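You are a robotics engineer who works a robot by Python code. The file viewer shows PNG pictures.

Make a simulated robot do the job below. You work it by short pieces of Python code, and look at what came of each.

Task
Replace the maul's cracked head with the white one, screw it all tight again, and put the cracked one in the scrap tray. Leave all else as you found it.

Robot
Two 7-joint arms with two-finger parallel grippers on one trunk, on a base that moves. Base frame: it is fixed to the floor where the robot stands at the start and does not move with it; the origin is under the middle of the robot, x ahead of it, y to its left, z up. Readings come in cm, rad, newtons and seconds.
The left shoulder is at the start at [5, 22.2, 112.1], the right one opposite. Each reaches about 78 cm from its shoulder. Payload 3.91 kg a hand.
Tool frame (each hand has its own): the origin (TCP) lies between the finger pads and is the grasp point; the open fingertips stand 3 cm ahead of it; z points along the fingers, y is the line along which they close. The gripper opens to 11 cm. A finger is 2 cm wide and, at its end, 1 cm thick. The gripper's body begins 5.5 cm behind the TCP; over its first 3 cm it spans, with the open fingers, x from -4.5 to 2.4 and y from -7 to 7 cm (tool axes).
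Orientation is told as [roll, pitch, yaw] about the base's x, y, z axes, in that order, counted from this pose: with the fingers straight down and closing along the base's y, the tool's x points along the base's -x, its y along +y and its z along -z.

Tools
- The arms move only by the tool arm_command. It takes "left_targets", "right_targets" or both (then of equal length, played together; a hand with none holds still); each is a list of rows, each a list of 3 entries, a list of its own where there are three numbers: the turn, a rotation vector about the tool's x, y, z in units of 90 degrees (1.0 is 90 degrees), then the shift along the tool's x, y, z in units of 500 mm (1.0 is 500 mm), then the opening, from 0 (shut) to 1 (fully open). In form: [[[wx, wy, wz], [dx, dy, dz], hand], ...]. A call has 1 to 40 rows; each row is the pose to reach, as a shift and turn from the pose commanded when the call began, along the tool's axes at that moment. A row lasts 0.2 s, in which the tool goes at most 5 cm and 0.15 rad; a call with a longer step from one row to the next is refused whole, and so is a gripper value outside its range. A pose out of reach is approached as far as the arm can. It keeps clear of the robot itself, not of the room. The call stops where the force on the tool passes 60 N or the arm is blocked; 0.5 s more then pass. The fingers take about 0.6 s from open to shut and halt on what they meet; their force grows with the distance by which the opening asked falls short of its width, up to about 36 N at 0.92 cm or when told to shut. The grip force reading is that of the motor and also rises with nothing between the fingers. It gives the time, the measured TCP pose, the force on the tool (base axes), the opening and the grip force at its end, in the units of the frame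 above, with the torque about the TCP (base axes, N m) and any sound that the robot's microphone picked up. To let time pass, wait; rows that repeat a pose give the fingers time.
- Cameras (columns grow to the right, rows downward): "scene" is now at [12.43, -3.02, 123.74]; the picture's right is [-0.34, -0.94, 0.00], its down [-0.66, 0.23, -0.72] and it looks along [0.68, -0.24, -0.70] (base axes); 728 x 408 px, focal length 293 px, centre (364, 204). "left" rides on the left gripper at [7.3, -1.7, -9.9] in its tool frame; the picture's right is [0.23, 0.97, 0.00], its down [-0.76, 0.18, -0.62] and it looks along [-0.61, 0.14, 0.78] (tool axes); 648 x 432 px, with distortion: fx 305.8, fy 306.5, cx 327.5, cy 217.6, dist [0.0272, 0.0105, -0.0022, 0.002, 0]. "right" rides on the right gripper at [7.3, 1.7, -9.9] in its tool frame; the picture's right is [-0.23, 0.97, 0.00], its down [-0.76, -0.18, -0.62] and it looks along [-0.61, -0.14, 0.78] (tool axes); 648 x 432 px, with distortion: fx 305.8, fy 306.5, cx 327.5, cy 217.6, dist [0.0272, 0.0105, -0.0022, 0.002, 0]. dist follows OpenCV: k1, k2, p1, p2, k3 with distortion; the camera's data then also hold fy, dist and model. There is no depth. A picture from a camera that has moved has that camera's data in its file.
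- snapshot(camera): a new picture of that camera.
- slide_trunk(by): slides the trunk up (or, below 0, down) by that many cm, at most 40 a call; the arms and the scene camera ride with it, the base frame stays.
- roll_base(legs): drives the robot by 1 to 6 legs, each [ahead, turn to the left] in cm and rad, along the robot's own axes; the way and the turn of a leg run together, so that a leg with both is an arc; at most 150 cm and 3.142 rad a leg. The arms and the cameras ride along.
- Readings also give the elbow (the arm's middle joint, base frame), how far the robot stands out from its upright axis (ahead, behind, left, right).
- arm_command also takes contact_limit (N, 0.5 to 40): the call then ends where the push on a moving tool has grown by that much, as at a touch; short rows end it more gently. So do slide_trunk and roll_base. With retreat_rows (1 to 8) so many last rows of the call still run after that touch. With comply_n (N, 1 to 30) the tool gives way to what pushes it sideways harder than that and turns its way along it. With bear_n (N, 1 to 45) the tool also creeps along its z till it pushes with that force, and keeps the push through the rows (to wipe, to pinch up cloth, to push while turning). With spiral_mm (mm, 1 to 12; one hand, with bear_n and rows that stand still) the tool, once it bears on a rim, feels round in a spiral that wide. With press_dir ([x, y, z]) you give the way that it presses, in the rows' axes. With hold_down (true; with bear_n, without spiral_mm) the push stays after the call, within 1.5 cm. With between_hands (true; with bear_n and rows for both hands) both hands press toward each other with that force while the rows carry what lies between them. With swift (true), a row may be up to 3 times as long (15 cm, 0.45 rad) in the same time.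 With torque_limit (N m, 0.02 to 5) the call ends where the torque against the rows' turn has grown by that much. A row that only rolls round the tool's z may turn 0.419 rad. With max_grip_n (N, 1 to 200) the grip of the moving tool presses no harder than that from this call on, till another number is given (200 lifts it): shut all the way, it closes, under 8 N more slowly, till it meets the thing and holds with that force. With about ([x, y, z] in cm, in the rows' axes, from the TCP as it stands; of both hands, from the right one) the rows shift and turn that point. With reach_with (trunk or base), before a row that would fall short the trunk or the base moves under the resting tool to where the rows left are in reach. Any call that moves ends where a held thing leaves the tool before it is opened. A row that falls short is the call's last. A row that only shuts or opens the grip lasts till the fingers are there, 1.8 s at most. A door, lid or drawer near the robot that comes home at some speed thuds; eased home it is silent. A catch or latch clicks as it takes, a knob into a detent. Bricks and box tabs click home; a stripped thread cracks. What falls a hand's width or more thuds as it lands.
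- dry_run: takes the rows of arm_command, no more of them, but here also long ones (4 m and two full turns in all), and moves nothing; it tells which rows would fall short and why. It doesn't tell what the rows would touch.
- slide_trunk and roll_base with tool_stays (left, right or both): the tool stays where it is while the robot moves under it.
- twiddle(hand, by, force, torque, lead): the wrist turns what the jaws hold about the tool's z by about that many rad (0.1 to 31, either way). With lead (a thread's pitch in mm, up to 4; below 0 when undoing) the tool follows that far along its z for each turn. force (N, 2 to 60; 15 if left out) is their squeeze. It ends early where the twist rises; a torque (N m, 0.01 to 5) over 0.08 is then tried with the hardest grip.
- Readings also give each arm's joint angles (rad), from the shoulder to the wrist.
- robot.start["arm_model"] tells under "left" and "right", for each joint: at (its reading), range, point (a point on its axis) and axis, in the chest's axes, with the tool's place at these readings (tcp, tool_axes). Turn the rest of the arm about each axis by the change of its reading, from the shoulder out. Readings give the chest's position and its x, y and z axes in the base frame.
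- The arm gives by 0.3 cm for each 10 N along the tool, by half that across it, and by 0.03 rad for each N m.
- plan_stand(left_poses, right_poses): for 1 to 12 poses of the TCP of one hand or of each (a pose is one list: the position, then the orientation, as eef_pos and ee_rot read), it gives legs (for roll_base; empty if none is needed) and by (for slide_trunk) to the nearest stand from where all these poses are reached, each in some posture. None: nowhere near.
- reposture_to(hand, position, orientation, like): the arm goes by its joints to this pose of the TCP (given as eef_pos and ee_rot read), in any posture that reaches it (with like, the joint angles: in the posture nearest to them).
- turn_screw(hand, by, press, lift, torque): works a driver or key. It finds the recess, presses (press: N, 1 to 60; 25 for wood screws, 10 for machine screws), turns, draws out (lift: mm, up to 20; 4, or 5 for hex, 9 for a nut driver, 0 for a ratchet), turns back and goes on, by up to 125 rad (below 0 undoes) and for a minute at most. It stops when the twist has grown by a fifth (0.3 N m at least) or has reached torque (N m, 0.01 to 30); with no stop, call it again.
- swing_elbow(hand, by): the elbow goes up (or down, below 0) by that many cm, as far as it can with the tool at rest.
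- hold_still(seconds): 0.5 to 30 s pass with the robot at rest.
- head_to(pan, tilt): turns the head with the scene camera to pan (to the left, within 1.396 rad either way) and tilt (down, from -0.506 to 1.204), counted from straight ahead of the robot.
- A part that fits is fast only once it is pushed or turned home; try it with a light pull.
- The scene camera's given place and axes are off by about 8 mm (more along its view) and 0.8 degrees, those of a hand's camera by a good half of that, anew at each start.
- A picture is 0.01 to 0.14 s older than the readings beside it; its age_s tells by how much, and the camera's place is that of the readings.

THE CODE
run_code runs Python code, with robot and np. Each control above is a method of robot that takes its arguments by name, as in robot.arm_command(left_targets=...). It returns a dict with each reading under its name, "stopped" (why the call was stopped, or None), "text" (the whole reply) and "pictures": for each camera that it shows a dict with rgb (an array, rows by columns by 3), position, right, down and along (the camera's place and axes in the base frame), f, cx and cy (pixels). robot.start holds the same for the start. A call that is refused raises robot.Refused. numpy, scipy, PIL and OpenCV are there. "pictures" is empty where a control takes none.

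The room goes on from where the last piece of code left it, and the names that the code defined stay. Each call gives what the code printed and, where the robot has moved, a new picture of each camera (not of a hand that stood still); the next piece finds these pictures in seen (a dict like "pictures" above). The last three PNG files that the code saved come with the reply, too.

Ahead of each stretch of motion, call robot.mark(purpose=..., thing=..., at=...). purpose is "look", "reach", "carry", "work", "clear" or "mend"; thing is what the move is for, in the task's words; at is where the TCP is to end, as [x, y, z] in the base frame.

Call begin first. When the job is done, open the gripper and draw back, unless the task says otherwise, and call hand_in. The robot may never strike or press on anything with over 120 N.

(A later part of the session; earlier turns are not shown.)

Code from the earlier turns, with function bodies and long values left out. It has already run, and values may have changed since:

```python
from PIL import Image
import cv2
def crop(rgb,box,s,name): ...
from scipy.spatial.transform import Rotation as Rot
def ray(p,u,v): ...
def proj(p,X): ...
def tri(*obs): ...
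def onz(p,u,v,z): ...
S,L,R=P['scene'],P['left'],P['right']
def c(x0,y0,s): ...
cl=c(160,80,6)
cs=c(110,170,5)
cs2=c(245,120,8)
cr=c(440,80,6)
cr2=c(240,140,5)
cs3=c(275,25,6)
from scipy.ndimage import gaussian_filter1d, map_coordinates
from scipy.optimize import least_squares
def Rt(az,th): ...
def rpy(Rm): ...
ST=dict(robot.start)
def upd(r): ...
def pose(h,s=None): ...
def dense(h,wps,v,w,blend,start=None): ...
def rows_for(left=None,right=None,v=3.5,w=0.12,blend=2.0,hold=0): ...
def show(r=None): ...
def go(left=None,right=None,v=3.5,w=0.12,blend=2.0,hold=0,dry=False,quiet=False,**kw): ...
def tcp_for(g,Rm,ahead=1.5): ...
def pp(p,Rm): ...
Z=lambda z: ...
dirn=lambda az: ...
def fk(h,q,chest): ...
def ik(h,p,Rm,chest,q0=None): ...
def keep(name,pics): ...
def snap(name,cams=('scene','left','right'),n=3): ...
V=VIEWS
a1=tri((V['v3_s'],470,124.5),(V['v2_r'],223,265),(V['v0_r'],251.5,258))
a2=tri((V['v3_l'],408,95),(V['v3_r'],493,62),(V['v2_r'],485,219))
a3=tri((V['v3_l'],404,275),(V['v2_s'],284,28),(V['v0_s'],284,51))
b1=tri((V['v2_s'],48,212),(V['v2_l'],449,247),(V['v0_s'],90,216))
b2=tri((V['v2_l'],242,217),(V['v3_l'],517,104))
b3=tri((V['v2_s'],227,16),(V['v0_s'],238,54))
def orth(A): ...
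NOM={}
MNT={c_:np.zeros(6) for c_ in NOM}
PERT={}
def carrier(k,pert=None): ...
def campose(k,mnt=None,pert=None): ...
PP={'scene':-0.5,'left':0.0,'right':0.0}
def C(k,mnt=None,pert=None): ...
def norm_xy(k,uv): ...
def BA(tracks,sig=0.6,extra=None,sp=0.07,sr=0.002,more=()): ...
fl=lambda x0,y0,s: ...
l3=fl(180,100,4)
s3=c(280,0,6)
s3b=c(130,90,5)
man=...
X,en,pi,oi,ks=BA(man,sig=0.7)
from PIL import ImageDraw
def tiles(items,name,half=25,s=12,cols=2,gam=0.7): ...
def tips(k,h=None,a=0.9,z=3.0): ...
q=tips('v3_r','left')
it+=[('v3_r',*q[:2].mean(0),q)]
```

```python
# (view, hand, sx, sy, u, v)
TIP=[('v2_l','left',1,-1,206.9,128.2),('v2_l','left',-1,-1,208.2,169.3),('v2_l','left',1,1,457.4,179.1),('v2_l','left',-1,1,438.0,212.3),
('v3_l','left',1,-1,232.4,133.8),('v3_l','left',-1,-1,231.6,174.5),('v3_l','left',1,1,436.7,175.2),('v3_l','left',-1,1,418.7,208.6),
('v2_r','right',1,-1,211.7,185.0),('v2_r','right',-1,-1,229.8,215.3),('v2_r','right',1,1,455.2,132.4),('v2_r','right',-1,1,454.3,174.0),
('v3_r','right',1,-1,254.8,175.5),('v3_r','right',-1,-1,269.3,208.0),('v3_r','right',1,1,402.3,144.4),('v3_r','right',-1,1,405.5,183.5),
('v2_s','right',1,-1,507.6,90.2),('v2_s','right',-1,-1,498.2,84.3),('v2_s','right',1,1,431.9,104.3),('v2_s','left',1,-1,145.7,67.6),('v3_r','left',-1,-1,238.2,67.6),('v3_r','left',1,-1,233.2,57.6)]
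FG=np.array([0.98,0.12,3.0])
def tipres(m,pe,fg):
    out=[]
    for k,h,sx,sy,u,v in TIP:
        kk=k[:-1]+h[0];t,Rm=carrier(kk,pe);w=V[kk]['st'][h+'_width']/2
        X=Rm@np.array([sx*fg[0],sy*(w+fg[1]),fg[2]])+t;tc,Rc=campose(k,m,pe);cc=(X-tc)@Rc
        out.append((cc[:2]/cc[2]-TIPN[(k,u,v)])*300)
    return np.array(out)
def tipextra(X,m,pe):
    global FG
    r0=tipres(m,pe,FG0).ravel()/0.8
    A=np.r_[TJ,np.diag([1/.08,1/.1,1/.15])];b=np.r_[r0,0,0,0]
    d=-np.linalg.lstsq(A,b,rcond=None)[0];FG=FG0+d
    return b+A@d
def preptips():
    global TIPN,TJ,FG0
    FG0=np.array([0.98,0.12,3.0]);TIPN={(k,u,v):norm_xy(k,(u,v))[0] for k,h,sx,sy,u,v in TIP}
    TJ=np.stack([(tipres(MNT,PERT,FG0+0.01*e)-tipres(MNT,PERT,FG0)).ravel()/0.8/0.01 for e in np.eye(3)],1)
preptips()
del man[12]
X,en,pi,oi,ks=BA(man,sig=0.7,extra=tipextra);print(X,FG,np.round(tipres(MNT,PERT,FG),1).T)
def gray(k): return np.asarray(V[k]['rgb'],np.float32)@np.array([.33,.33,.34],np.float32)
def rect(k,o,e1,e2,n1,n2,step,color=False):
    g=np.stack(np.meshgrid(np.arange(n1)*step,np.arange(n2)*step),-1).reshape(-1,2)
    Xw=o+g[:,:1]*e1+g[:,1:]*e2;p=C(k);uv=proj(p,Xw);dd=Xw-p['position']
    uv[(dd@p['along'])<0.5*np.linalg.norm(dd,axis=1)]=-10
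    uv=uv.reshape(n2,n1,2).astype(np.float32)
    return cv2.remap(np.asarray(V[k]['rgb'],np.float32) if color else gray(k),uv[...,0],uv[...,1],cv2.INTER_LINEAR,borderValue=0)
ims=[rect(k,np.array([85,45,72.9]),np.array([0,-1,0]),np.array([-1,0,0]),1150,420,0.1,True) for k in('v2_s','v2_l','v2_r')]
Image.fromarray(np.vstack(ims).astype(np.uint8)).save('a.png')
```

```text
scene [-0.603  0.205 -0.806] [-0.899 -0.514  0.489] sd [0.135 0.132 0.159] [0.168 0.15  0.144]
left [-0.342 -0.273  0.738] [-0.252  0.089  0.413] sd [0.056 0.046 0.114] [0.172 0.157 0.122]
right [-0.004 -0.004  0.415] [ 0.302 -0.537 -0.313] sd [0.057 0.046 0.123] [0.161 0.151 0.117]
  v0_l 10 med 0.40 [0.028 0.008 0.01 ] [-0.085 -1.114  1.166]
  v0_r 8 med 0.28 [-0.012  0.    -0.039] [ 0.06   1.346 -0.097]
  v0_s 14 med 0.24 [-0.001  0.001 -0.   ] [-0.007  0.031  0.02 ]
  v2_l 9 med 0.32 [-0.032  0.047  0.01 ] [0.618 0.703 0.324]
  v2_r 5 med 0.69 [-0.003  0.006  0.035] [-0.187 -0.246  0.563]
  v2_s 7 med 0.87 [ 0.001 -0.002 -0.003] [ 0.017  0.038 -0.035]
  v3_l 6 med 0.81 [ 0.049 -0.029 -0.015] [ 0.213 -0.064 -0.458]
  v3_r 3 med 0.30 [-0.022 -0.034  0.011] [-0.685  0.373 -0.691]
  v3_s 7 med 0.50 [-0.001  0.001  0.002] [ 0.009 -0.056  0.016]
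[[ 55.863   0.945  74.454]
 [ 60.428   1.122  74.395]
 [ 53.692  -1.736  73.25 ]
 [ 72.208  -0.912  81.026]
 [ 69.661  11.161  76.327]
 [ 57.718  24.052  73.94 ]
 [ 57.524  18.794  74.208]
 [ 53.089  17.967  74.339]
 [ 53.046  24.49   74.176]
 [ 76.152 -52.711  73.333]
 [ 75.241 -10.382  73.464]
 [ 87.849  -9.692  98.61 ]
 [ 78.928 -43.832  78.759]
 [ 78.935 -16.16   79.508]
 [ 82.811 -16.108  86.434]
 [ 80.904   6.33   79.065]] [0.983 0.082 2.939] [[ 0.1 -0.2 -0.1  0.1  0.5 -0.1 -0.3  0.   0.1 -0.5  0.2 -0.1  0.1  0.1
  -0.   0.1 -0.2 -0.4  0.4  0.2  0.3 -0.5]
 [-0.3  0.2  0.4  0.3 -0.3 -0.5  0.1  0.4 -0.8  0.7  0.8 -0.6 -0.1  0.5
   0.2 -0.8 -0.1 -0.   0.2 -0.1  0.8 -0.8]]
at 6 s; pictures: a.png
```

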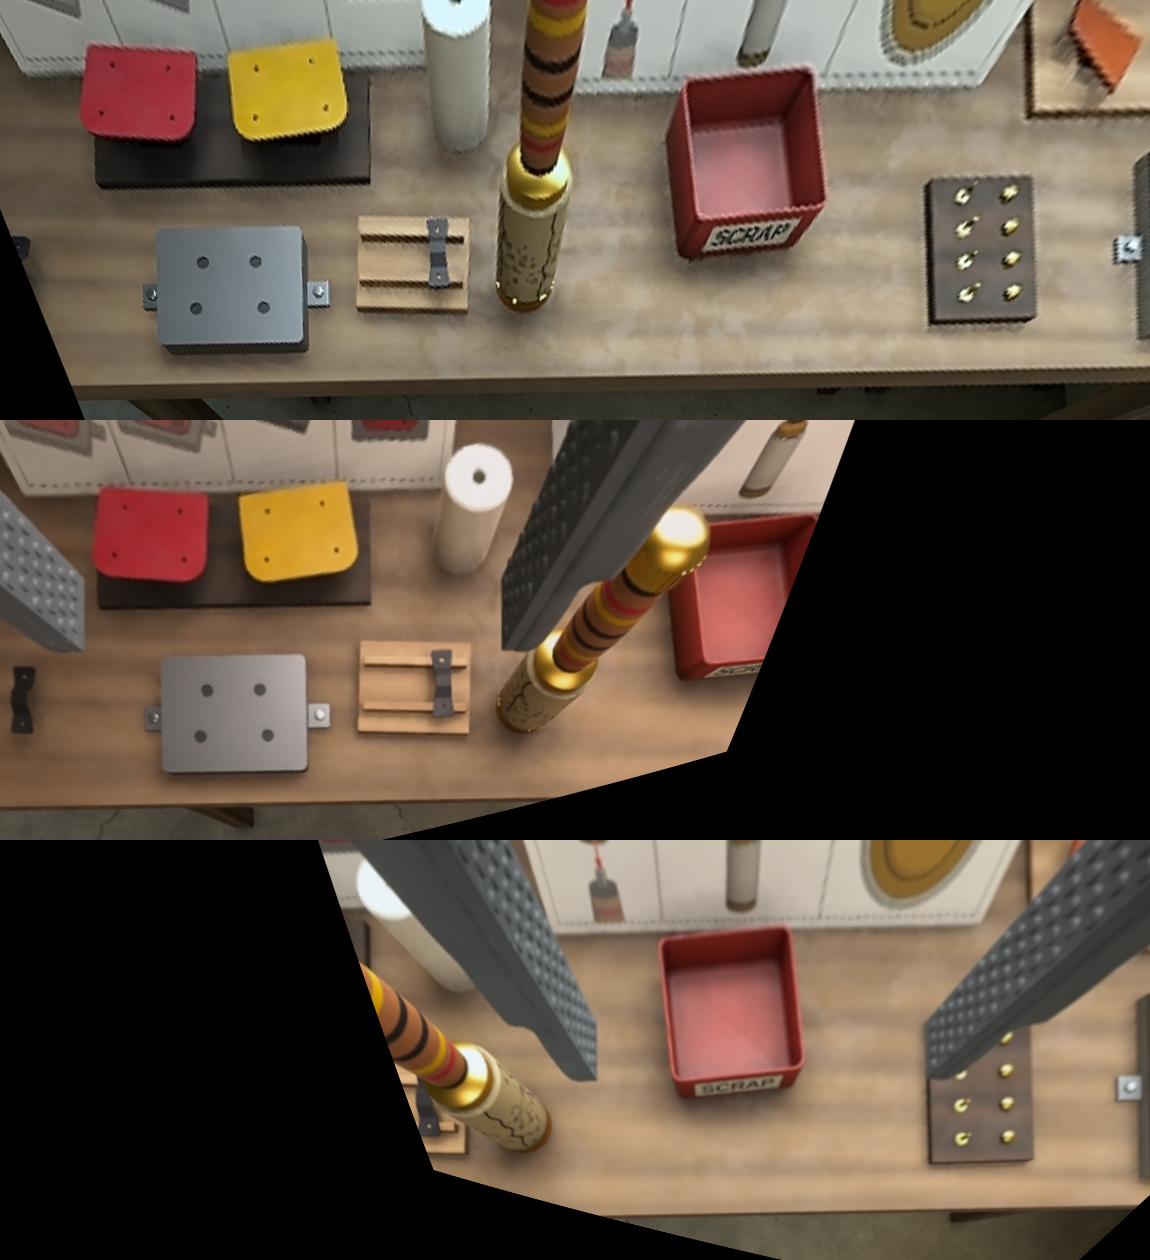

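```python
def plane(Xs):
    o=Xs.mean(0);n=np.linalg.svd(Xs-o)[2][2];e1=np.cross([0,0,1],n);e1/=np.linalg.norm(e1)
    if e1[1]>0:e1=-e1
    e2=np.cross(n,e1)
    if e2[2]>0:e2=-e2
    return o,e1,e2
o,e1,e2=plane(X[9:15]);o1=o+((X[11]-o)@e1)*e1+((X[11]-o)@e2)*e2
o2=X[15]-37*e1-22*e2
ex,ey=np.array([0,-1.,0]),np.array([-1.,0,0])
PL=[(o1,e1,e2,425,285,'v3_s'),(o2,e1,e2,425,285,'v2_s'),(np.array([63,30,74.2]),ex,ey,170,140,'v2_l'),(np.array([76,34,76.3]),ex,ey,260,100,'v2_l'),
    (np.array([69,-46,73.5]),ex,ey,140,180,'v0_r'),(np.array([64,10,73.6]),ex,ey,130,120,'v2_l'),(np.array([72,-21,77.3]),ex,ey,150,150,'v2_r')]
def autotracks(keys,hw=13,sr=6,thr=0.88):
    tr=[]
    for o,a,b,n1,n2,ref in PL:
        o=o-2*a-2*b;n1+=40;n2+=40
        I={k:cv2.GaussianBlur(rect(k,o,a,b,n1,n2,0.1),(0,0),1.6) for k in set(keys)|{ref}}
        pts=cv2.goodFeaturesToTrack(I[ref],60,0.02,16,blockSize=9)[:,0].astype(int);nn=np.cross(a,b)
        for x,y in pts:
            m=hw+sr
            if x<m or y<m or x>=n1-m or y>=n2-m: continue
            T=I[ref][y-hw:y+hw+1,x-hw:x+hw+1];t={}
            if T.min()<3: continue
            for k in keys:
                Wd=I[k][y-m:y+m+1,x-m:x+m+1]
                dd=o+.1*x*a+.1*y*b-campose(k)[0]
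                if Wd.min()<3 or abs(dd@nn)<0.35*np.linalg.norm(dd): continue
                cc=cv2.matchTemplate(Wd,T,cv2.TM_CCOEFF_NORMED);j,i=np.unravel_index(cc.argmax(),cc.shape)
                if cc[j,i]<thr or i in(0,2*sr) or j in(0,2*sr): continue
                dx=.5*(cc[j,i-1]-cc[j,i+1])/(cc[j,i-1]-2*cc[j,i]+cc[j,i+1]);dy=.5*(cc[j-1,i]-cc[j+1,i])/(cc[j-1,i]-2*cc[j,i]+cc[j+1,i])
                t[k]=tuple(proj(C(k),o+.1*(x+i-sr+dx)*a+.1*(y+j-sr+dy)*b)[0])
            if len(t)>=3 and len({k[-1] for k in t})>1: tr.append(t)
    return tr
at=autotracks(list(V));print(len(at))
X2,en,pi,oi,ks=BA(man+at,sig=0.4,extra=tipextra);print(X2[:16],FG)
```

```text
102
scene [-0.582  0.259 -0.875] [-0.73  -0.479  0.612] sd [0.073 0.073 0.112] [0.097 0.075 0.082]
left [-0.268 -0.256  0.708] [-0.462 -0.034  0.398] sd [0.035 0.032 0.084] [0.105 0.101 0.081]
right [-0.007 -0.017  0.366] [ 0.387 -0.509 -0.195] sd [0.037 0.032 0.089] [0.105 0.096 0.088]
  v0_l 80 med 0.13 [ 0.01   0.006 -0.015] [-0.469 -0.021  0.021]
  v0_r 33 med 0.28 [ 0.044  0.029 -0.097] [ 0.629  0.827 -0.641]
  v0_s 101 med 0.11 [-0.002  0.003  0.001] [ 0.039 -0.003 -0.001]
  v1_l 69 med 0.11 [ 0.017 -0.007  0.024] [-0.564 -0.966  0.376]
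  v1_r 28 med 0.18 [-0.046 -0.037  0.005] [0.937 1.174 0.368]
  v1_s 93 med 0.10 [-0.004 -0.001  0.004] [-0.123 -0.044  0.015]
  v2_l 68 med 0.14 [-0.063  0.033  0.035] [ 0.016  0.257 -0.394]
  v2_r 21 med 0.22 [0.02  0.019 0.063] [-0.25   0.028  0.014]
  v2_s 90 med 0.11 [ 0.005 -0.003 -0.003] [ 0.06   0.002 -0.019]
  v3_l 33 med 0.16 [ 0.062 -0.003 -0.013] [0.161 0.014 1.603]
  v3_r 13 med 0.26 [-0.037 -0.044  0.01 ] [-1.708  0.896 -0.963]
  v3_s 73 med 0.09 [ 0.001  0.001 -0.004] [0.042 0.055 0.005]
[[ 55.853   0.891  74.711]
 [ 60.402   1.059  74.669]
 [ 53.682  -1.775  73.515]
 [ 72.197  -0.998  81.244]
 [ 69.592  11.029  76.627]
 [ 57.761  23.911  74.185]
 [ 57.558  18.674  74.45 ]
 [ 53.133  17.856  74.573]
 [ 53.101  24.353  74.41 ]
 [ 75.928 -52.509  73.57 ]
 [ 75.243 -10.363  73.563]
 [ 87.953  -9.705  98.78 ]
 [ 78.737 -43.713  78.949]
 [ 78.854 -16.164  79.692]
 [ 82.768 -16.097  86.592]
 [ 81.082   6.292  79.143]] [0.986 0.093 2.924]
at 6 s; pictures: none, as the robot has not moved
```

```python
def rays(k,uv):
    t,Rm=campose(k);xy=norm_xy(k,uv);d=np.c_[xy,np.ones(len(xy))]@Rm.T
    return t,d/np.linalg.norm(d,axis=1)[:,None]
def axpt(ax,z): return np.array([ax[0]+ax[2]*(z-ax[4]),ax[1]+ax[3]*(z-ax[4]),z])
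def axdir(ax):
    a=np.array([ax[2],ax[3],1.]);return a/np.linalg.norm(a)
def A5(x,y,z0=80,tx=0,ty=0): return np.array([x,y,tx,ty,z0],float)
def edge_at(k,q,n,srch):
    s=np.arange(-srch,srch+.01,.25);pts=q+s[:,None]*n;H,W=V[k]['rgb'].shape[:2]
    if pts.min()<1 or pts[:,0].max()>W-2 or pts[:,1].max()>H-2: return None
    tt=np.array([-n[1],n[0]]);im=np.asarray(V[k]['rgb'],float)
    pr=np.mean([np.stack([map_coordinates(im[...,ch],(pts+j*tt).T[::-1],order=1) for ch in range(3)],1) for j in(-1,0,1)],0)
    g=np.linalg.norm(gaussian_filter1d(pr,2.5,axis=0,order=1,mode='nearest'),axis=1);i=g.argmax()
    if i<2 or i>len(g)-3 or g[i]<1.5: return None
    return q+(s[i]+.25*.5*(g[i-1]-g[i+1])/(g[i-1]-2*g[i]+g[i+1]))*n
def sil(k,ax,rf,zs,srch=4,sides=(-1,1)):
    p=C(k);a=axdir(ax);out=[]
    for z in zs:
        r=rf(z) if callable(rf) else rf
        c0=axpt(ax,z);v=p['position']-c0;v-=a*(v@a);Dd=np.linalg.norm(v);v/=Dd;u=np.cross(a,v)
        if Dd<=r: continue
        for sg in sides:
            Xs=c0+r*(v*r/Dd+sg*u*np.sqrt(1-(r/Dd)**2));q=proj(p,[Xs,Xs+.1*a]);t=q[1]-q[0];t/=np.linalg.norm(t)
            if (Xs-p['position'])@p['along']<0.5*np.linalg.norm(Xs-p['position']): continue
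            e=edge_at(k,q[0],np.array([-t[1],t[0]]),srch)
            if e is not None: out.append((k,sg,z,*e))
    return out
def sdist(obs_pre,ax):
    T,Dv,sg=obs_pre;a=axdir(ax);n=np.cross(Dv,a);n/=np.linalg.norm(n,axis=1)[:,None]
    return sg*np.einsum('ni,ni->n',T-axpt(ax,ax[4]),n)
def pre(obs):
    rr=[rays(o[0],[o[3:5]]) for o in obs];return np.array([t for t,d in rr]),np.array([d[0] for t,d in rr]),np.array([o[1] for o in obs])
def fitax(groups,ax,tilt=False,rfix=None,deg=None,verbose=True,tprior=0.05):
    pr=[pre(g) for g in groups];zz=[np.array([o[2] for o in g]) for g in groups];deg=deg or [0]*len(groups);rfix=rfix or [None]*len(groups)
    def un(x):
        A=ax.copy();A[:2]=x[:2]
        if tilt:A[2:4]=x[2:4]
        cs_=np.split(x[4:],np.cumsum([d+1 for d in deg])[:-1]);return A,cs_
    def f(x):
        A,cs_=un(x)
        return np.concatenate([sdist(p,A)-(np.polyval(c_,z-z.mean()) if rf is None else (rf(z) if callable(rf) else rf)) for p,c_,z,rf in zip(pr,cs_,zz,rfix)]+[(x[2:4]-ax[2:4])*0.02/tprior,(x[:2]-ax[:2])*0.01])
    x0=np.r_[ax[:4],np.concatenate([[0]*d+[np.median(sdist(p,ax))] for d,p in zip(deg,pr)])]
    s=least_squares(f,x0,loss='soft_l1',f_scale=0.03);s=least_squares(f,s.x,loss='cauchy',f_scale=0.03);A,cs_=un(s.x)
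    if verbose:
        print('axis',np.round(A,4).tolist(),'r',cs_,[round(z.mean(),2) for z in zz]);al=[(gi,)+o for gi,g in enumerate(groups) for o in g];res=s.fun[:len(al)]
        print('  ',[(key,int(m.sum()),round(float(np.median(res[m])),3)) for key in sorted({o[:3] for o in al}) for m in [np.array([o[:3]==key for o in al])]])
    return A,cs_
def overlay(k,box,s,name=None,circles=(),pts=(),flip=None,gam=0.8):
    a=(255*(np.asarray(V[k]['rgb'],float)/255)**gam).astype(np.uint8);box=tuple(int(b) for b in box)
    im=Image.fromarray(a).crop(box);im=im.resize((int(im.width*s),int(im.height*s)),Image.BICUBIC);d=ImageDraw.Draw(im);p=C(k)
    tr=lambda q:((q[0]-box[0]+.5)*s,(q[1]-box[1]+.5)*s)
    for ax,z,r in circles:
        th=np.linspace(0,2*np.pi,72);aa=axdir(ax);u=np.cross(aa,[1,0,0]);u/=np.linalg.norm(u);v=np.cross(aa,u)
        for q in proj(p,axpt(ax,z)+r*(np.cos(th)[:,None]*u+np.sin(th)[:,None]*v)): x,y=tr(q);d.ellipse([x-1,y-1,x+1,y+1],fill=(0,255,255))
    for o in pts:
        if o[0]==k: x,y=tr(o[3:5]);d.ellipse([x-1.5,y-1.5,x+1.5,y+1.5],fill=(255,0,255))
    if flip if flip is not None else V[k]['cam']!='scene': im=im.rotate(180)
    if name: im.save(name)
    return im
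def hcat(ims,name):
    out=Image.new('RGB',(sum(i.width for i in ims),max(i.height for i in ims)));x=0
    for i in ims: out.paste(i,(x,0));x+=i.width
    out.save(name)
def sideview(k,ax,z0,z1,hw=4,ppc=45,gam=0.8):
    c0=axpt(ax,(z0+z1)/2);v=c0-campose(k)[0];v[2]=0;v/=np.linalg.norm(v);u=np.array([v[1],-v[0],0])
    a=rect(k,np.array([c0[0],c0[1],z1])-hw*u,u,np.array([0,0,-1.]),int(2*hw*ppc),int((z1-z0)*ppc),1/ppc,True)
    im=Image.fromarray((255*(a/255)**gam).astype(np.uint8));d=ImageDraw.Draw(im)
    for z in range(int(np.ceil(z0)),int(z1)+1):
        y=(z1-z)*ppc;d.text((2,y-5),str(z),fill=(0,255,0))
        for x in range(-int(hw),int(hw)+1): xx=(hw+x)*ppc;d.line([xx-3,y,xx+3,y],fill=(0,255,255) if x else (255,0,255));d.line([xx,y-3,xx,y+3],fill=(0,255,255) if x else (255,0,255))
    d.text((30,2),k+' right=(%.2f,%.2f)'%tuple(u[:2]),fill=(255,255,0))
    return im
X0=tri((C('v3_s'),303.5,108),(C('v2_l'),96,170),(C('v3_r'),354,106));print(X0)
ax=A5(*X0[0][:2])
for it in range(2):
    g1=sum([sil(k,ax,2.75,np.arange(75,81.6,.4),8 if k=='v3_l' and it==0 else 3) for k in('v3_l','v2_s','v2_r','v2_l')],[])
    g2=sum([sil(k,ax,lambda z:1.68-0.009*(z-88.5)**2,np.arange(84.5,93,.4),8 if k=='v3_l' and it==0 else 3) for k in('v3_l','v3_s','v2_r','v3_r')],[])
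    ax,cs_=fitax([g1,g2],ax,deg=[0,2])
fitax([g1,g2],ax,deg=[0,2],tilt=True)
AX0=ax.copy()
hcat([sideview('v3_l',ax,72,98),sideview('v2_s',ax,70,98),sideview('v2_r',ax,69,95)],'a.png')
```

```text
(array([56.537, -7.349, 95.602]), [0.04, 0.07, 0.07])
axis [56.4682, -7.33, 0.0, 0.0, 80.0] r [array([2.786]), array([-0.014, -0.002,  1.714])] [np.float64(78.23), np.float64(88.47)]
   [((0, 'v2_l', -1), 17, -0.047), ((0, 'v2_l', 1), 17, 0.066), ((0, 'v2_r', -1), 14, -0.003), ((0, 'v2_r', 1), 17, -0.103), ((0, 'v2_s', -1), 17, 0.003), ((0, 'v2_s', 1), 17, -0.02), ((0, 'v3_l', -1), 17, 0.004), ((0, 'v3_l', 1), 17, 0.012), ((1, 'v2_r', -1), 6, -0.004), ((1, 'v2_r', 1), 17, 0.052), ((1, 'v3_l', -1), 22, 0.01), ((1, 'v3_l', 1), 22, -0.007), ((1, 'v3_r', -1), 22, 0.056), ((1, 'v3_r', 1), 22, -0.008), ((1, 'v3_s', -1), 22, -0.0), ((1, 'v3_s', 1), 22, -0.012)]
axis [56.4686, -7.3316, 0.0, 0.0, 80.0] r [array([2.787]), array([-0.014, -0.001,  1.715])] [np.float64(78.23), np.float64(88.48)]
   [((0, 'v2_l', -1), 17, -0.048), ((0, 'v2_l', 1), 17, 0.063), ((0, 'v2_r', -1), 14, -0.001), ((0, 'v2_r', 1), 17, -0.145), ((0, 'v2_s', -1), 17, 0.001), ((0, 'v2_s', 1), 17, -0.021), ((0, 'v3_l', -1), 17, 0.005), ((0, 'v3_l', 1), 17, 0.01), ((1, 'v2_r', -1), 6, -0.0), ((1, 'v2_r', 1), 17, 0.046), ((1, 'v3_l', -1), 20, 0.003), ((1, 'v3_l', 1), 22, -0.006), ((1, 'v3_r', -1), 22, 0.052), ((1, 'v3_r', 1), 22, -0.001), ((1, 'v3_s', -1), 22, -0.0), ((1, 'v3_s', 1), 22, -0.016)]
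axis [56.4298, -7.321, 0.0085, -0.0015, 80.0] r [array([2.781]), array([-0.014,  0.   ,  1.718])] [np.float64(78.23), np.float64(88.48)]
   [((0, 'v2_l', -1), 17, -0.014), ((0, 'v2_l', 1), 17, 0.037), ((0, 'v2_r', -1), 14, -0.039), ((0, 'v2_r', 1), 17, -0.084), ((0, 'v2_s', -1), 17, -0.003), ((0, 'v2_s', 1), 17, -0.012), ((0, 'v3_l', -1), 17, 0.025), ((0, 'v3_l', 1), 17, -0.012), ((1, 'v2_r', -1), 6, 0.007), ((1, 'v2_r', 1), 17, 0.007), ((1, 'v3_l', -1), 20, -0.009), ((1, 'v3_l', 1), 22, -0.0), ((1, 'v3_r', -1), 22, 0.024), ((1, 'v3_r', 1), 22, 0.029), ((1, 'v3_s', -1), 22, -0.006), ((1, 'v3_s', 1), 22, -0.016)]
at 6 s; pictures: a.png
```

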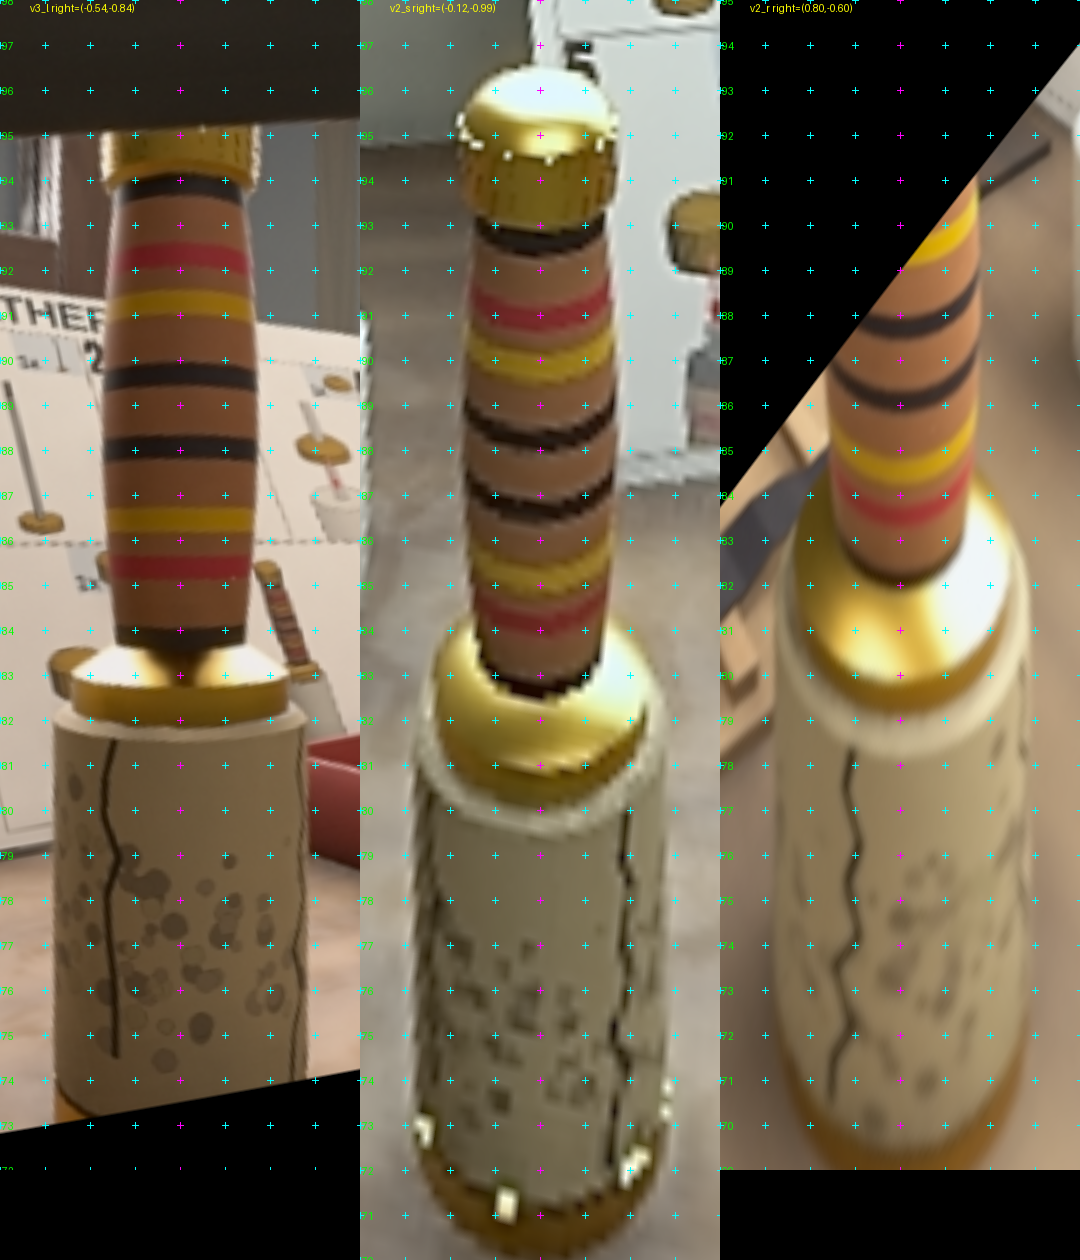

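```python
ZT=73.2
cir=[(AX0,ZT,2.75),(AX0,74.25,2.75),(AX0,82.3,2.4),(AX0,93.9,1.7),(AX0,95.4,1.7),(AX0,95.9,1.0)]
hcat([overlay('v2_s',(285,95,345,240),7,circles=cir),overlay('v2_r',(490,40,610,150),6,circles=cir)],'a.png')
def drawbox(im,k,h,lo,hi,box,s,col):
    t,Rm=carrier(k[:-1]+h[0]);d=ImageDraw.Draw(im);import itertools
    cs_=np.array(list(itertools.product(*zip(lo,hi))));q=(proj(C(k),cs_@Rm.T+t)-box[:2]+.5)*s
    for i in range(8):
        for j in range(i):
            if bin(i^j).count('1')==1: d.line([*q[i],*q[j]],fill=col)
box=(130,160,350,360);im=overlay('v3_s',box,5,gam=0.6)
drawbox(im,'v3_s','left',(-4.5,-2,-10),(-2.4,2,-5.5),box,5,(255,0,0))
drawbox(im,'v3_s','left',(-2.4,-6,-10),(2.4,6,-5.5),box,5,(255,255,0))
t,Rc=campose('v3_l');import itertools
q=(proj(C('v3_s'),np.array(list(itertools.product((-1.4,1.4),(-1.4,1.4),(-2.5,0))))@Rc.T+t)-box[:2]+.5)*5;d=ImageDraw.Draw(im)
for i in range(8):
    for j in range(i):
        if bin(i^j).count('1')==1: d.line([*q[i],*q[j]],fill=(0,255,255))
im.save('b.png')
M=np.array([56.47,-7.33,0])
def tcp_corner(c_,Rm): return np.array(c_,float)-Rm@np.array([1.0,0,2.95])
RL=Rt(-35,55);Lg=tcp_corner(M+Z(73.55)+0.2*dirn(-35),RL);print(Lg,Lg+RL@(NOM['left'][0]+MNT['left'][:3]))
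print(ik('left',Lg,RL,np.array(ST['chest position']),ST['left_joint angles']))
lw=[(Lg-2.5*dirn(-35)+Z(4),RL,0.7),(Lg,RL,0.68,1.5)];rw=[(M+Z(101.5),Rt(-80,0),0.5)]
go(left=lw,right=rw,v=2.5,dry=True)
```

```text
[55.124 -6.388 76.061] [44.53  -1.358 75.573]
(array([ 1.343,  0.323, -1.852,  1.81 , -2.862,  0.905, -1.702]), np.float64(0.6377239358571518), array([[ 12.57 ,  15.8  , 103.15 ],
       [ 12.57 ,  22.24 , 103.15 ],
       [ 20.823,  25.075, 101.242],
       [ 40.537,  29.863,  96.107],
       [ 42.529,  21.205,  92.963],
       [ 42.715,   2.398,  87.49 ],
       [ 46.35 ,  -0.161,  84.251]]))
10 rows left hand would fall short: row 8, 9, 10 (row 8: joint 5 at its end (1 is at the shoulder); short by 0.9 cm and 0.0 rad; another posture of the arm reaches the last pose; with reach_with the robot looks for a place from which the rows are in reach)
at 6 s; pictures: scene, a.png, b.png
```

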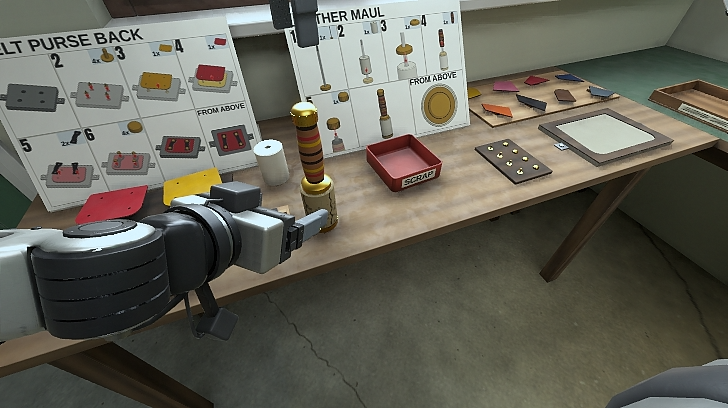

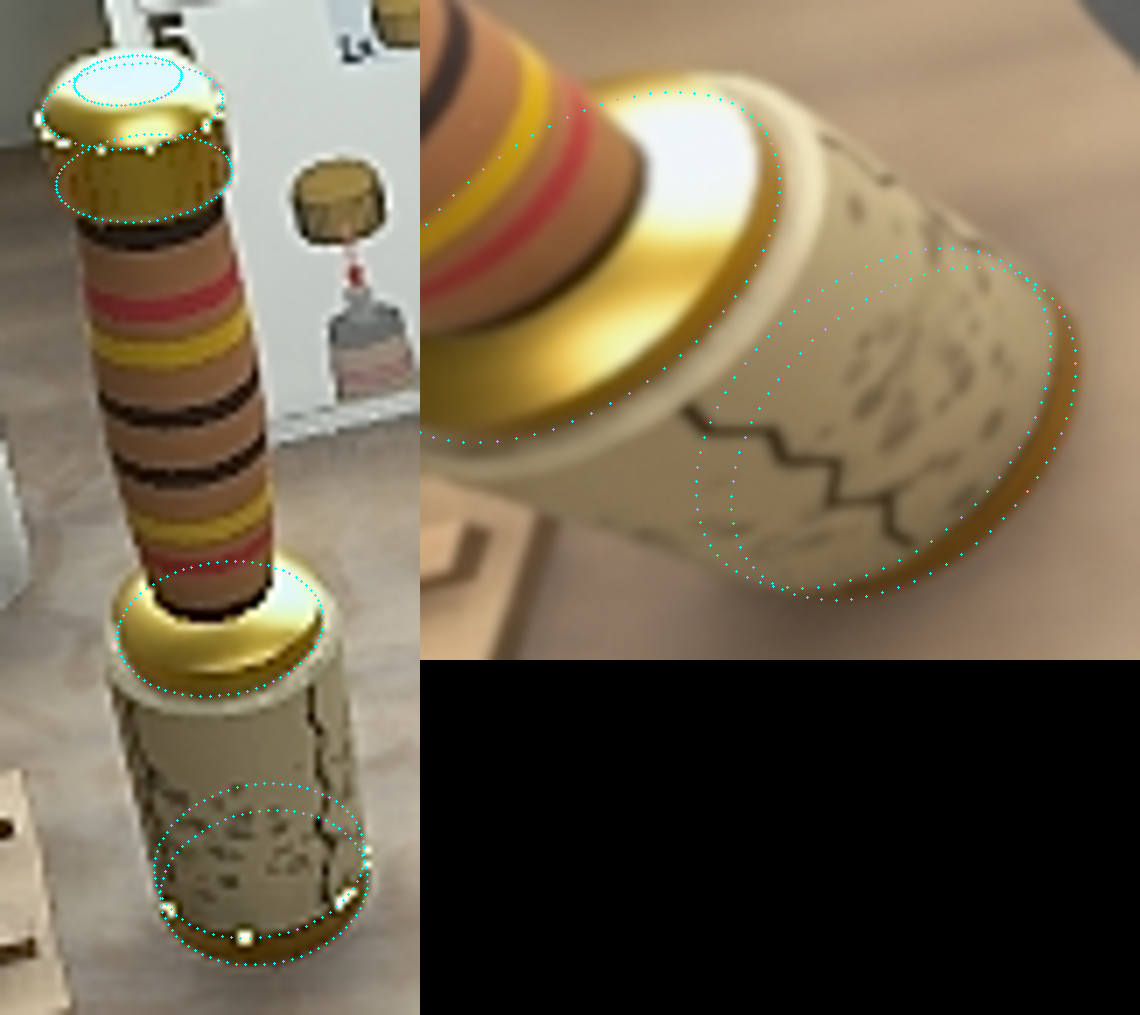

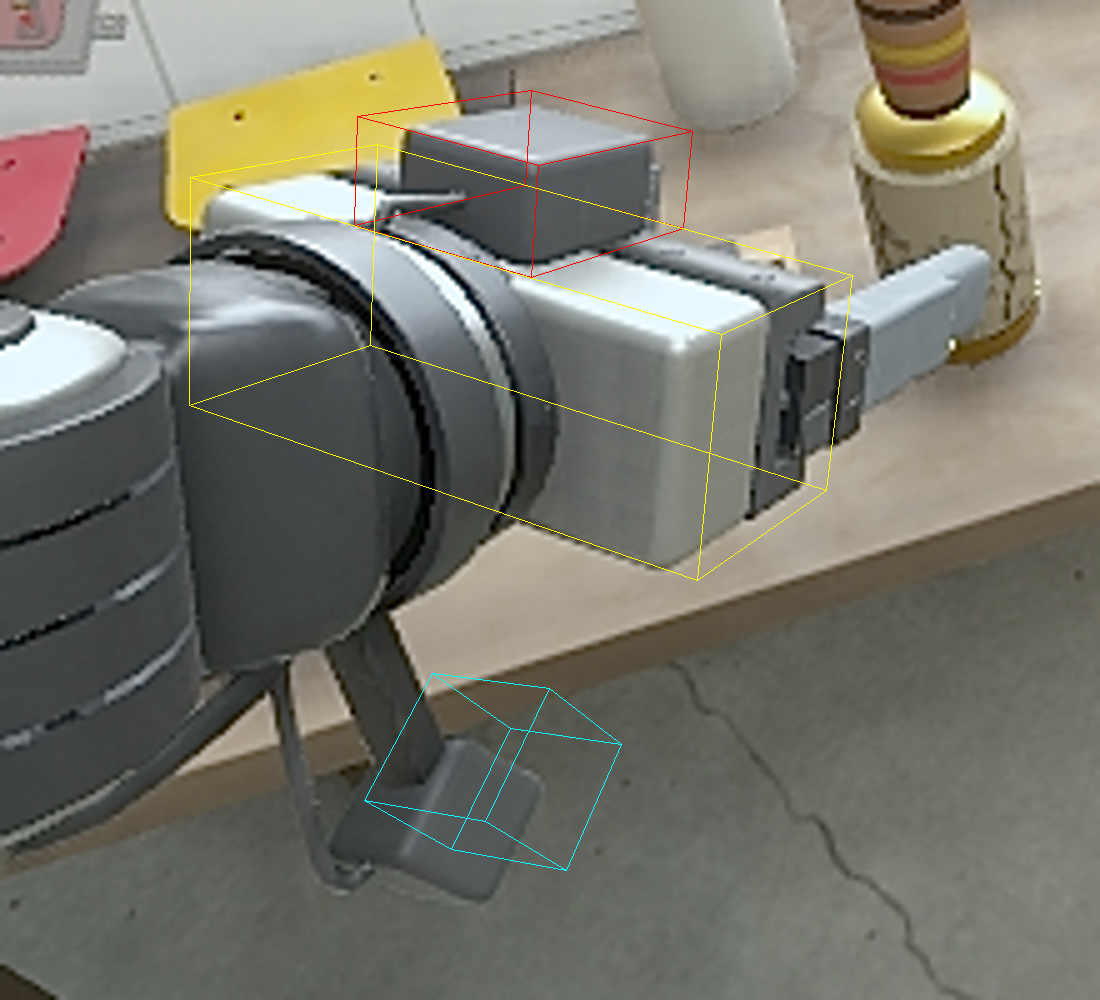

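```python
W=np.array([72.2,-1.0,0]);TR=np.array([65.2,-28.5,0])
for cz in(103.15,98.15,96.15):
    ch=np.array([7.57,0,cz]);print(cz)
    for az,th in((-25,55),(-35,55),(-35,52),(-45,52)):
        Q=Rt(az,th);q,e,pts=ik('left',tcp_corner(M+Z(73.55)+0.2*dirn(az),Q),Q,ch);print('  L',az,th,'%.2f'%e,np.round(q,2),np.round(pts[3]))
    for n,h,p,Q in(('white','left',W+Z(79),Rt(-30,52)),('over','left',M+Z(103),Rt(-35,52)),('cr','right',M+Z(80),Rt(30,55)),('collar','right',M+Z(83),Rt(30,70)),('tray','right',TR+Z(79.5),Rt(5,55)),('traycol','right',TR+Z(82.5),Rt(5,68))):
        q,e,pts=ik(h,tcp_for(p,Q),Q,ch);print('  ',n,'%.2f'%e,np.round(q,2),np.round(pts[3]))
    for p in(M+Z(105),np.array([55,-40,76.3])):
        q,e,pts=ik('right',p,Rt(-60,0),ch);print('  R top','%.2f'%e,np.round(q,2),np.round(pts[3]))
```

```text
103.15
  L -25 55 0.00 [ 1.51  0.17 -2.06  1.8  -2.86  1.07 -1.32] [ 42.  25. 100.]
  L -35 55 0.64 [ 1.34  0.32 -1.85  1.81 -2.86  0.91 -1.7 ] [41. 30. 96.]
  L -35 52 0.00 [ 1.25  0.34 -1.73  1.8  -2.81  0.95 -1.86] [40. 30. 94.]
  L -45 52 0.00 [ 1.18  0.41 -1.63  1.78 -2.69  0.78 -2.16] [39. 32. 92.]
   white 0.00 [ 1.47  0.3  -1.81  1.27 -2.32  0.56 -2.19] [ 41.  29. 100.]
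   over 0.00 [ 1.99  0.35 -1.61  1.83 -1.93  1.04 -2.05] [ 39.  30. 115.]
   cr 0.00 [ 1.03  0.82 -1.38  2.12 -2.75  0.93 -2.14] [ 31. -43.  92.]
   collar 0.00 [ 0.25  0.47 -0.53  2.18 -2.86  0.9  -2.83] [ 21. -35.  77.]
   tray 0.00 [ 1.01  1.09 -1.26  1.84 -2.66  0.77 -2.1 ] [ 26. -48.  95.]
   traycol 0.00 [ 0.37  0.85 -0.45  1.92 -2.86  0.77 -2.44] [ 22. -44.  85.]
  R top 0.00 [ 2.17  0.26 -1.85  1.18 -1.    1.7  -1.22] [ 37. -28. 119.]
  R top 0.00 [ 1.39  1.1  -1.58  1.44 -1.63  1.4  -1.75] [ 28. -48. 100.]
98.15
  L -25 55 0.00 [ 1.52  0.24 -1.9   1.88 -2.76  1.13 -1.49] [42. 27. 96.]
  L -35 55 0.00 [ 1.34  0.36 -1.71  1.9  -2.77  0.99 -1.83] [40. 31. 91.]
  L -35 52 0.00 [ 1.4   0.34 -1.74  1.88 -2.67  0.99 -1.84] [41. 30. 93.]
  L -45 52 0.00 [ 1.35  0.42 -1.67  1.86 -2.56  0.82 -2.12] [40. 32. 92.]
   white 0.00 [ 1.58  0.32 -1.81  1.33 -2.19  0.61 -2.23] [41. 30. 98.]
   over 0.00 [ 2.06  0.33 -1.54  1.75 -1.8   1.09 -2.16] [ 38.  30. 112.]
   cr 0.00 [ 1.27  0.84 -1.48  2.18 -2.6   0.97 -2.09] [ 33. -43.  92.]
   collar 0.00 [ 0.68  0.77 -0.9   2.25 -2.86  0.94 -2.35] [ 28. -42.  81.]
   tray 0.00 [ 1.25  1.13 -1.41  1.9  -2.52  0.82 -2.12] [ 26. -48.  94.]
   traycol 0.00 [ 0.7   1.08 -0.79  1.98 -2.79  0.8  -2.18] [ 24. -48.  87.]
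  R top 0.00 [ 2.25  0.19 -1.87  1.02 -0.92  1.8  -1.3 ] [ 36. -26. 116.]
  R top 0.00 [ 1.55  1.12 -1.64  1.47 -1.57  1.49 -1.74] [ 27. -48.  98.]
96.15
  L -25 55 0.00 [ 1.57  0.24 -1.88  1.91 -2.7   1.14 -1.5 ] [42. 27. 95.]
  L -35 55 0.00 [ 1.41  0.37 -1.72  1.92 -2.71  1.   -1.82] [41. 31. 91.]
  L -35 52 0.00 [ 1.47  0.35 -1.74  1.9  -2.61  0.99 -1.84] [41. 30. 93.]
  L -45 52 0.00 [ 1.42  0.42 -1.68  1.88 -2.51  0.83 -2.1 ] [40. 33. 92.]
   white 0.00 [ 1.63  0.32 -1.81  1.35 -2.14  0.63 -2.26] [41. 30. 97.]
   over 0.00 [ 2.09  0.32 -1.51  1.7  -1.75  1.11 -2.2 ] [ 38.  30. 110.]
   cr 0.00 [ 1.36  0.85 -1.51  2.19 -2.53  0.98 -2.07] [ 33. -43.  92.]
   collar 0.00 [ 0.87  0.83 -1.04  2.27 -2.83  0.95 -2.22] [ 30. -43.  83.]
   tray 0.00 [ 1.34  1.14 -1.45  1.91 -2.46  0.84 -2.14] [ 26. -48.  93.]
   traycol 0.00 [ 0.86  1.13 -0.92  2.   -2.75  0.82 -2.13] [ 24. -48.  88.]
  R top 0.00 [ 2.28  0.16 -1.89  0.94 -0.9   1.84 -1.34] [ 36. -25. 115.]
  R top 0.00 [ 1.62  1.12 -1.66  1.48 -1.55  1.52 -1.74] [ 27. -48.  97.]
at 6 s; pictures: none, as the robot has not moved
```

```python
robot.mark(purpose='reach',thing="maul's pommel and head",at=[55,-7.5,101.5])
r=upd(robot.slide_trunk(by=-6));show(r)
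snap('v4')
at=autotracks(list(V));print(len(at))
X2,en,pi,oi,ks=BA(man+at,sig=0.4,extra=tipextra);print(X2[:5],FG)
rh=lambda z,zc=88.65:1.715-0.0135*(z-zc)**2
ax=AX0.copy()
for it in range(2):
    g1=sum([sil(k,ax,2.77,np.arange(75,81.6,.4),4) for k in('v3_l','v4_l','v2_s')],[])
    g2=sum([sil(k,ax,rh,np.arange(84.5,93 if k!='v4_l' else 88,.4),4) for k in('v3_l','v3_s','v4_s','v4_l','v3_r')],[])
    ax,cs_=fitax([g1,g2],ax,deg=[0,2])
hcat([sideview('v4_l',ax,70,90)],'a.png')
M=np.array([*ax[:2],0]);RL=Rt(-38,53);Lg=tcp_corner(M+Z(73.55)+0.2*dirn(-38),RL)
lw=[(Lg-2*dirn(-38)+Z(3),RL,0.7),(Lg,RL,0.68,1.5)]
go(left=lw,v=2.5,dry=True)
```

```text
stopped: None | t 7.5 | []
left [47.2, -0.82, 81.35] [-0.003, -1.011, -0.693] F [0.0, -1.1, 0.2] T [0.0, 0.02, 0.02] w 8.94 g 0.0 
   q [1.56, 0.613, -1.805, 2.351, -2.765, 1.047, -1.709] elbow [37.79, 37.89, 96.44]
right [55.01, -7.57, 101.62] [0.0, 0.004, -1.396] F [0.0, -0.2, -0.3] T [0.0, -0.02, 0.0] w 6.64 g 0.1 
   q [2.231, 0.274, -1.838, 1.196, -0.956, 1.742, -0.855] elbow [36.24, -28.68, 114.56]
chest [7.63, 0.09, 97.01]
107
scene [-0.62   0.267 -0.915] [-0.666 -0.525  0.717] sd [0.066 0.068 0.096] [0.08  0.069 0.072]
left [-0.235 -0.275  0.739] [-0.614 -0.012  0.466] sd [0.033 0.029 0.074] [0.089 0.092 0.074]
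right [-0.003 -0.024  0.378] [ 0.381 -0.491 -0.115] sd [0.034 0.03  0.078] [0.09  0.086 0.083]
  v0_l 80 med 0.12 [-0.001  0.026 -0.005] [-0.337 -0.01   0.241]
  v0_r 33 med 0.26 [ 0.058  0.009 -0.105] [ 1.046  0.478 -0.63 ]
  v0_s 102 med 0.11 [-0.006  0.006 -0.002] [0.09  0.152 0.081]
  v1_l 68 med 0.10 [0.007 0.015 0.049] [-0.412 -1.183  0.238]
  v1_r 31 med 0.22 [-0.011 -0.012  0.016] [ 0.792  1.001 -0.185]
  v1_s 97 med 0.09 [-0.002  0.001  0.004] [-0.109 -0.039  0.069]
  v2_l 70 med 0.13 [-0.047  0.054  0.037] [ 0.593  0.148 -0.422]
  v2_r 22 med 0.27 [0.045 0.017 0.045] [-0.07  -0.832  0.02 ]
  v2_s 91 med 0.10 [ 0.017  0.001 -0.01 ] [0.045 0.128 0.124]
  v3_l 36 med 0.11 [ 0.08   0.025 -0.057] [1.229 1.151 1.094]
  v3_r 14 med 0.26 [-0.021 -0.031  0.018] [-0.626  0.067 -0.197]
  v3_s 80 med 0.09 [ 0.01   0.005 -0.011] [0.047 0.187 0.15 ]
  v4_l 12 med 0.11 [-0.062 -0.128  0.01 ] [-0.57  -1.358 -0.367]
  v4_r 5 med 0.11 [-0.039  0.019  0.002] [ 0.139  1.051 -0.935]
  v4_s 68 med 0.11 [-0.02  -0.012  0.019] [-0.053 -0.419 -0.426]
[[55.956  0.956 74.66 ]
 [60.517  1.121 74.618]
 [53.783 -1.71  73.454]
 [72.327 -0.961 81.213]
 [69.732 11.099 76.607]] [0.987 0.095 2.94 ]
axis [56.4808, -7.2917, 0.0, 0.0, 80.0] r [array([2.785]), array([-0.013, -0.001,  1.707])] [np.float64(78.2), np.float64(88.48)]
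   [((0, 'v2_s', -1), 17, 0.008), ((0, 'v2_s', 1), 17, -0.023), ((0, 'v3_l', -1), 17, 0.007), ((0, 'v3_l', 1), 17, 0.002), ((0, 'v4_l', -1), 17, -0.043), ((0, 'v4_l', 1), 17, 0.039), ((1, 'v3_l', -1), 21, 0.005), ((1, 'v3_l', 1), 22, 0.013), ((1, 'v3_r', -1), 22, 0.094), ((1, 'v3_r', 1), 22, -0.02), ((1, 'v3_s', -1), 22, -0.006), ((1, 'v3_s', 1), 22, 0.004), ((1, 'v4_l', -1), 9, -0.035), ((1, 'v4_l', 1), 9, 0.046), ((1, 'v4_s', -1), 22, 0.014), ((1, 'v4_s', 1), 22, -0.021)]
axis [56.4826, -7.2921, 0.0, 0.0, 80.0] r [array([2.785]), array([-0.013, -0.   ,  1.708])] [np.float64(78.17), np.float64(88.46)]
   [((0, 'v2_s', -1), 17, 0.008), ((0, 'v2_s', 1), 16, -0.023), ((0, 'v3_l', -1), 17, 0.007), ((0, 'v3_l', 1), 17, 0.002), ((0, 'v4_l', -1), 17, -0.043), ((0, 'v4_l', 1), 17, 0.042), ((1, 'v3_l', -1), 22, 0.005), ((1, 'v3_l', 1), 22, 0.012), ((1, 'v3_r', -1), 22, 0.09), ((1, 'v3_r', 1), 22, -0.017), ((1, 'v3_s', -1), 22, -0.007), ((1, 'v3_s', 1), 22, 0.003), ((1, 'v4_l', -1), 9, -0.035), ((1, 'v4_l', 1), 9, 0.046), ((1, 'v4_s', -1), 22, 0.015), ((1, 'v4_s', 1), 22, -0.022)]
8 rows every row is in reach
at 7 s; pictures: scene, right, left, a.png
```

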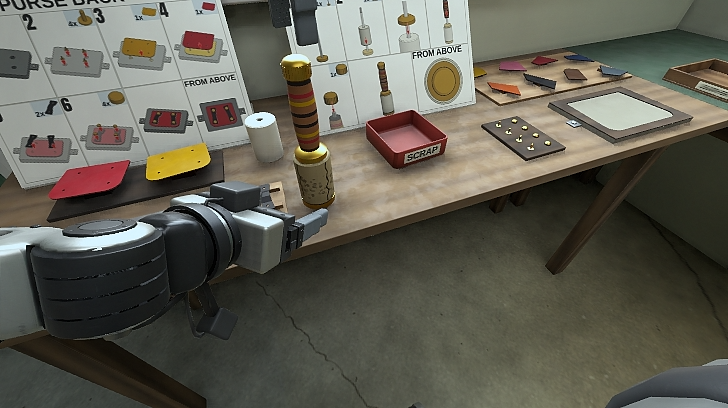

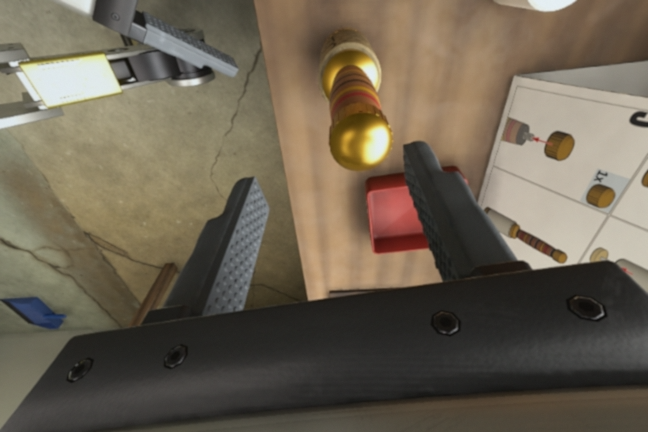

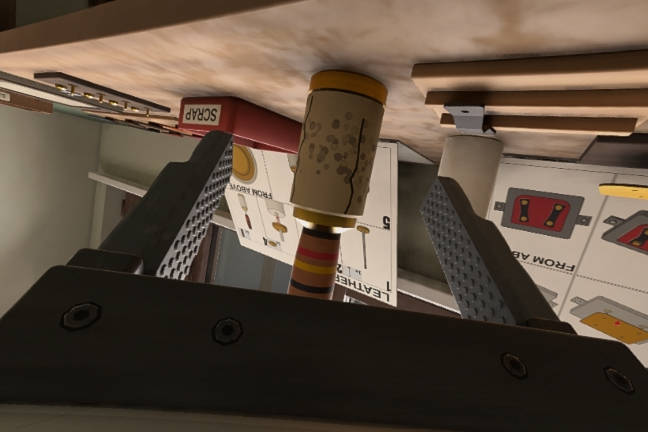

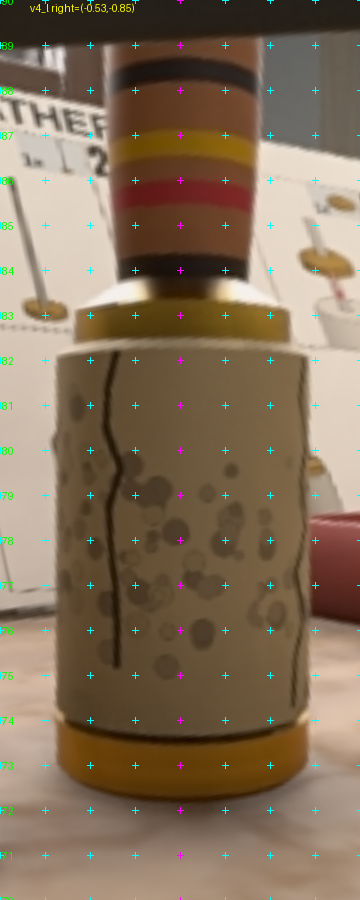

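```python
robot.mark(purpose='reach',thing="maul's foot and head",at=list(map(float,Lg)))
rw=[(M+Z(100.5),Rt(-80,0),0.5),(M+Z(97.1),Rt(-80,0),0.45,1.5)]
go(left=lw,right=rw,v=2.5)
snap('v5')
def intool(k,h,X): 
    t,Rm=carrier(k[:-1]+h[0]);return (np.array(X)-t)@Rm
ax=A5(*M[:2])
for it in range(2):
    g=sil('v5_l',ax,2.77,np.r_[73.4:74.1:.15,77:81:.3],6);ax,_=fitax([g],ax,rfix=[2.785])
t,Rm=carrier('v5_l');print('corner',t+Rm@[1,0,2.95])
hcat([sideview('v5_l',ax,70,82,hw=6),overlay('v5_r',(250,60,430,260),4,circles=[(A5(*M[:2]),93.9,1.7),(A5(*M[:2]),95.4,1.7)])],'a.png')
```

```text
stopped: None | t 9.4 | []
left [55.05, -6.5, 75.98] [0.006, -0.932, -0.668] F [-0.3, -0.3, 0.4] T [0.0, 0.01, 0.0] w 7.53 g 0.1 
   q [1.496, 0.36, -1.822, 1.895, -2.665, 0.897, -1.794] elbow [41.08, 31.15, 94.46]
right [56.37, -7.25, 96.95] [0.004, -0.004, -1.396] F [-1.3, -0.3, -0.6] T [-0.03, 0.0, 0.03] w 5.04 g 0.1 
   q [2.152, 0.279, -1.864, 1.239, -1.014, 1.651, -0.846] elbow [37.44, -28.63, 112.34]
chest [7.63, 0.09, 97.01]
axis [56.334, -7.4125, 0.0, 0.0, 80.0] r [array([2.901])] [np.float64(76.7)]
   [((0, 'v5_l', -1), 14, -0.001), ((0, 'v5_l', 1), 15, -0.001)]
axis [56.3302, -7.4116, 0.0, 0.0, 80.0] r [array([2.785])] [np.float64(76.7)]
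   [((0, 'v5_l', -1), 14, -0.0), ((0, 'v5_l', 1), 15, -0.001)]
corner [56.452 -7.584 73.418]
at 9 s; pictures: scene, right, left, a.png
```

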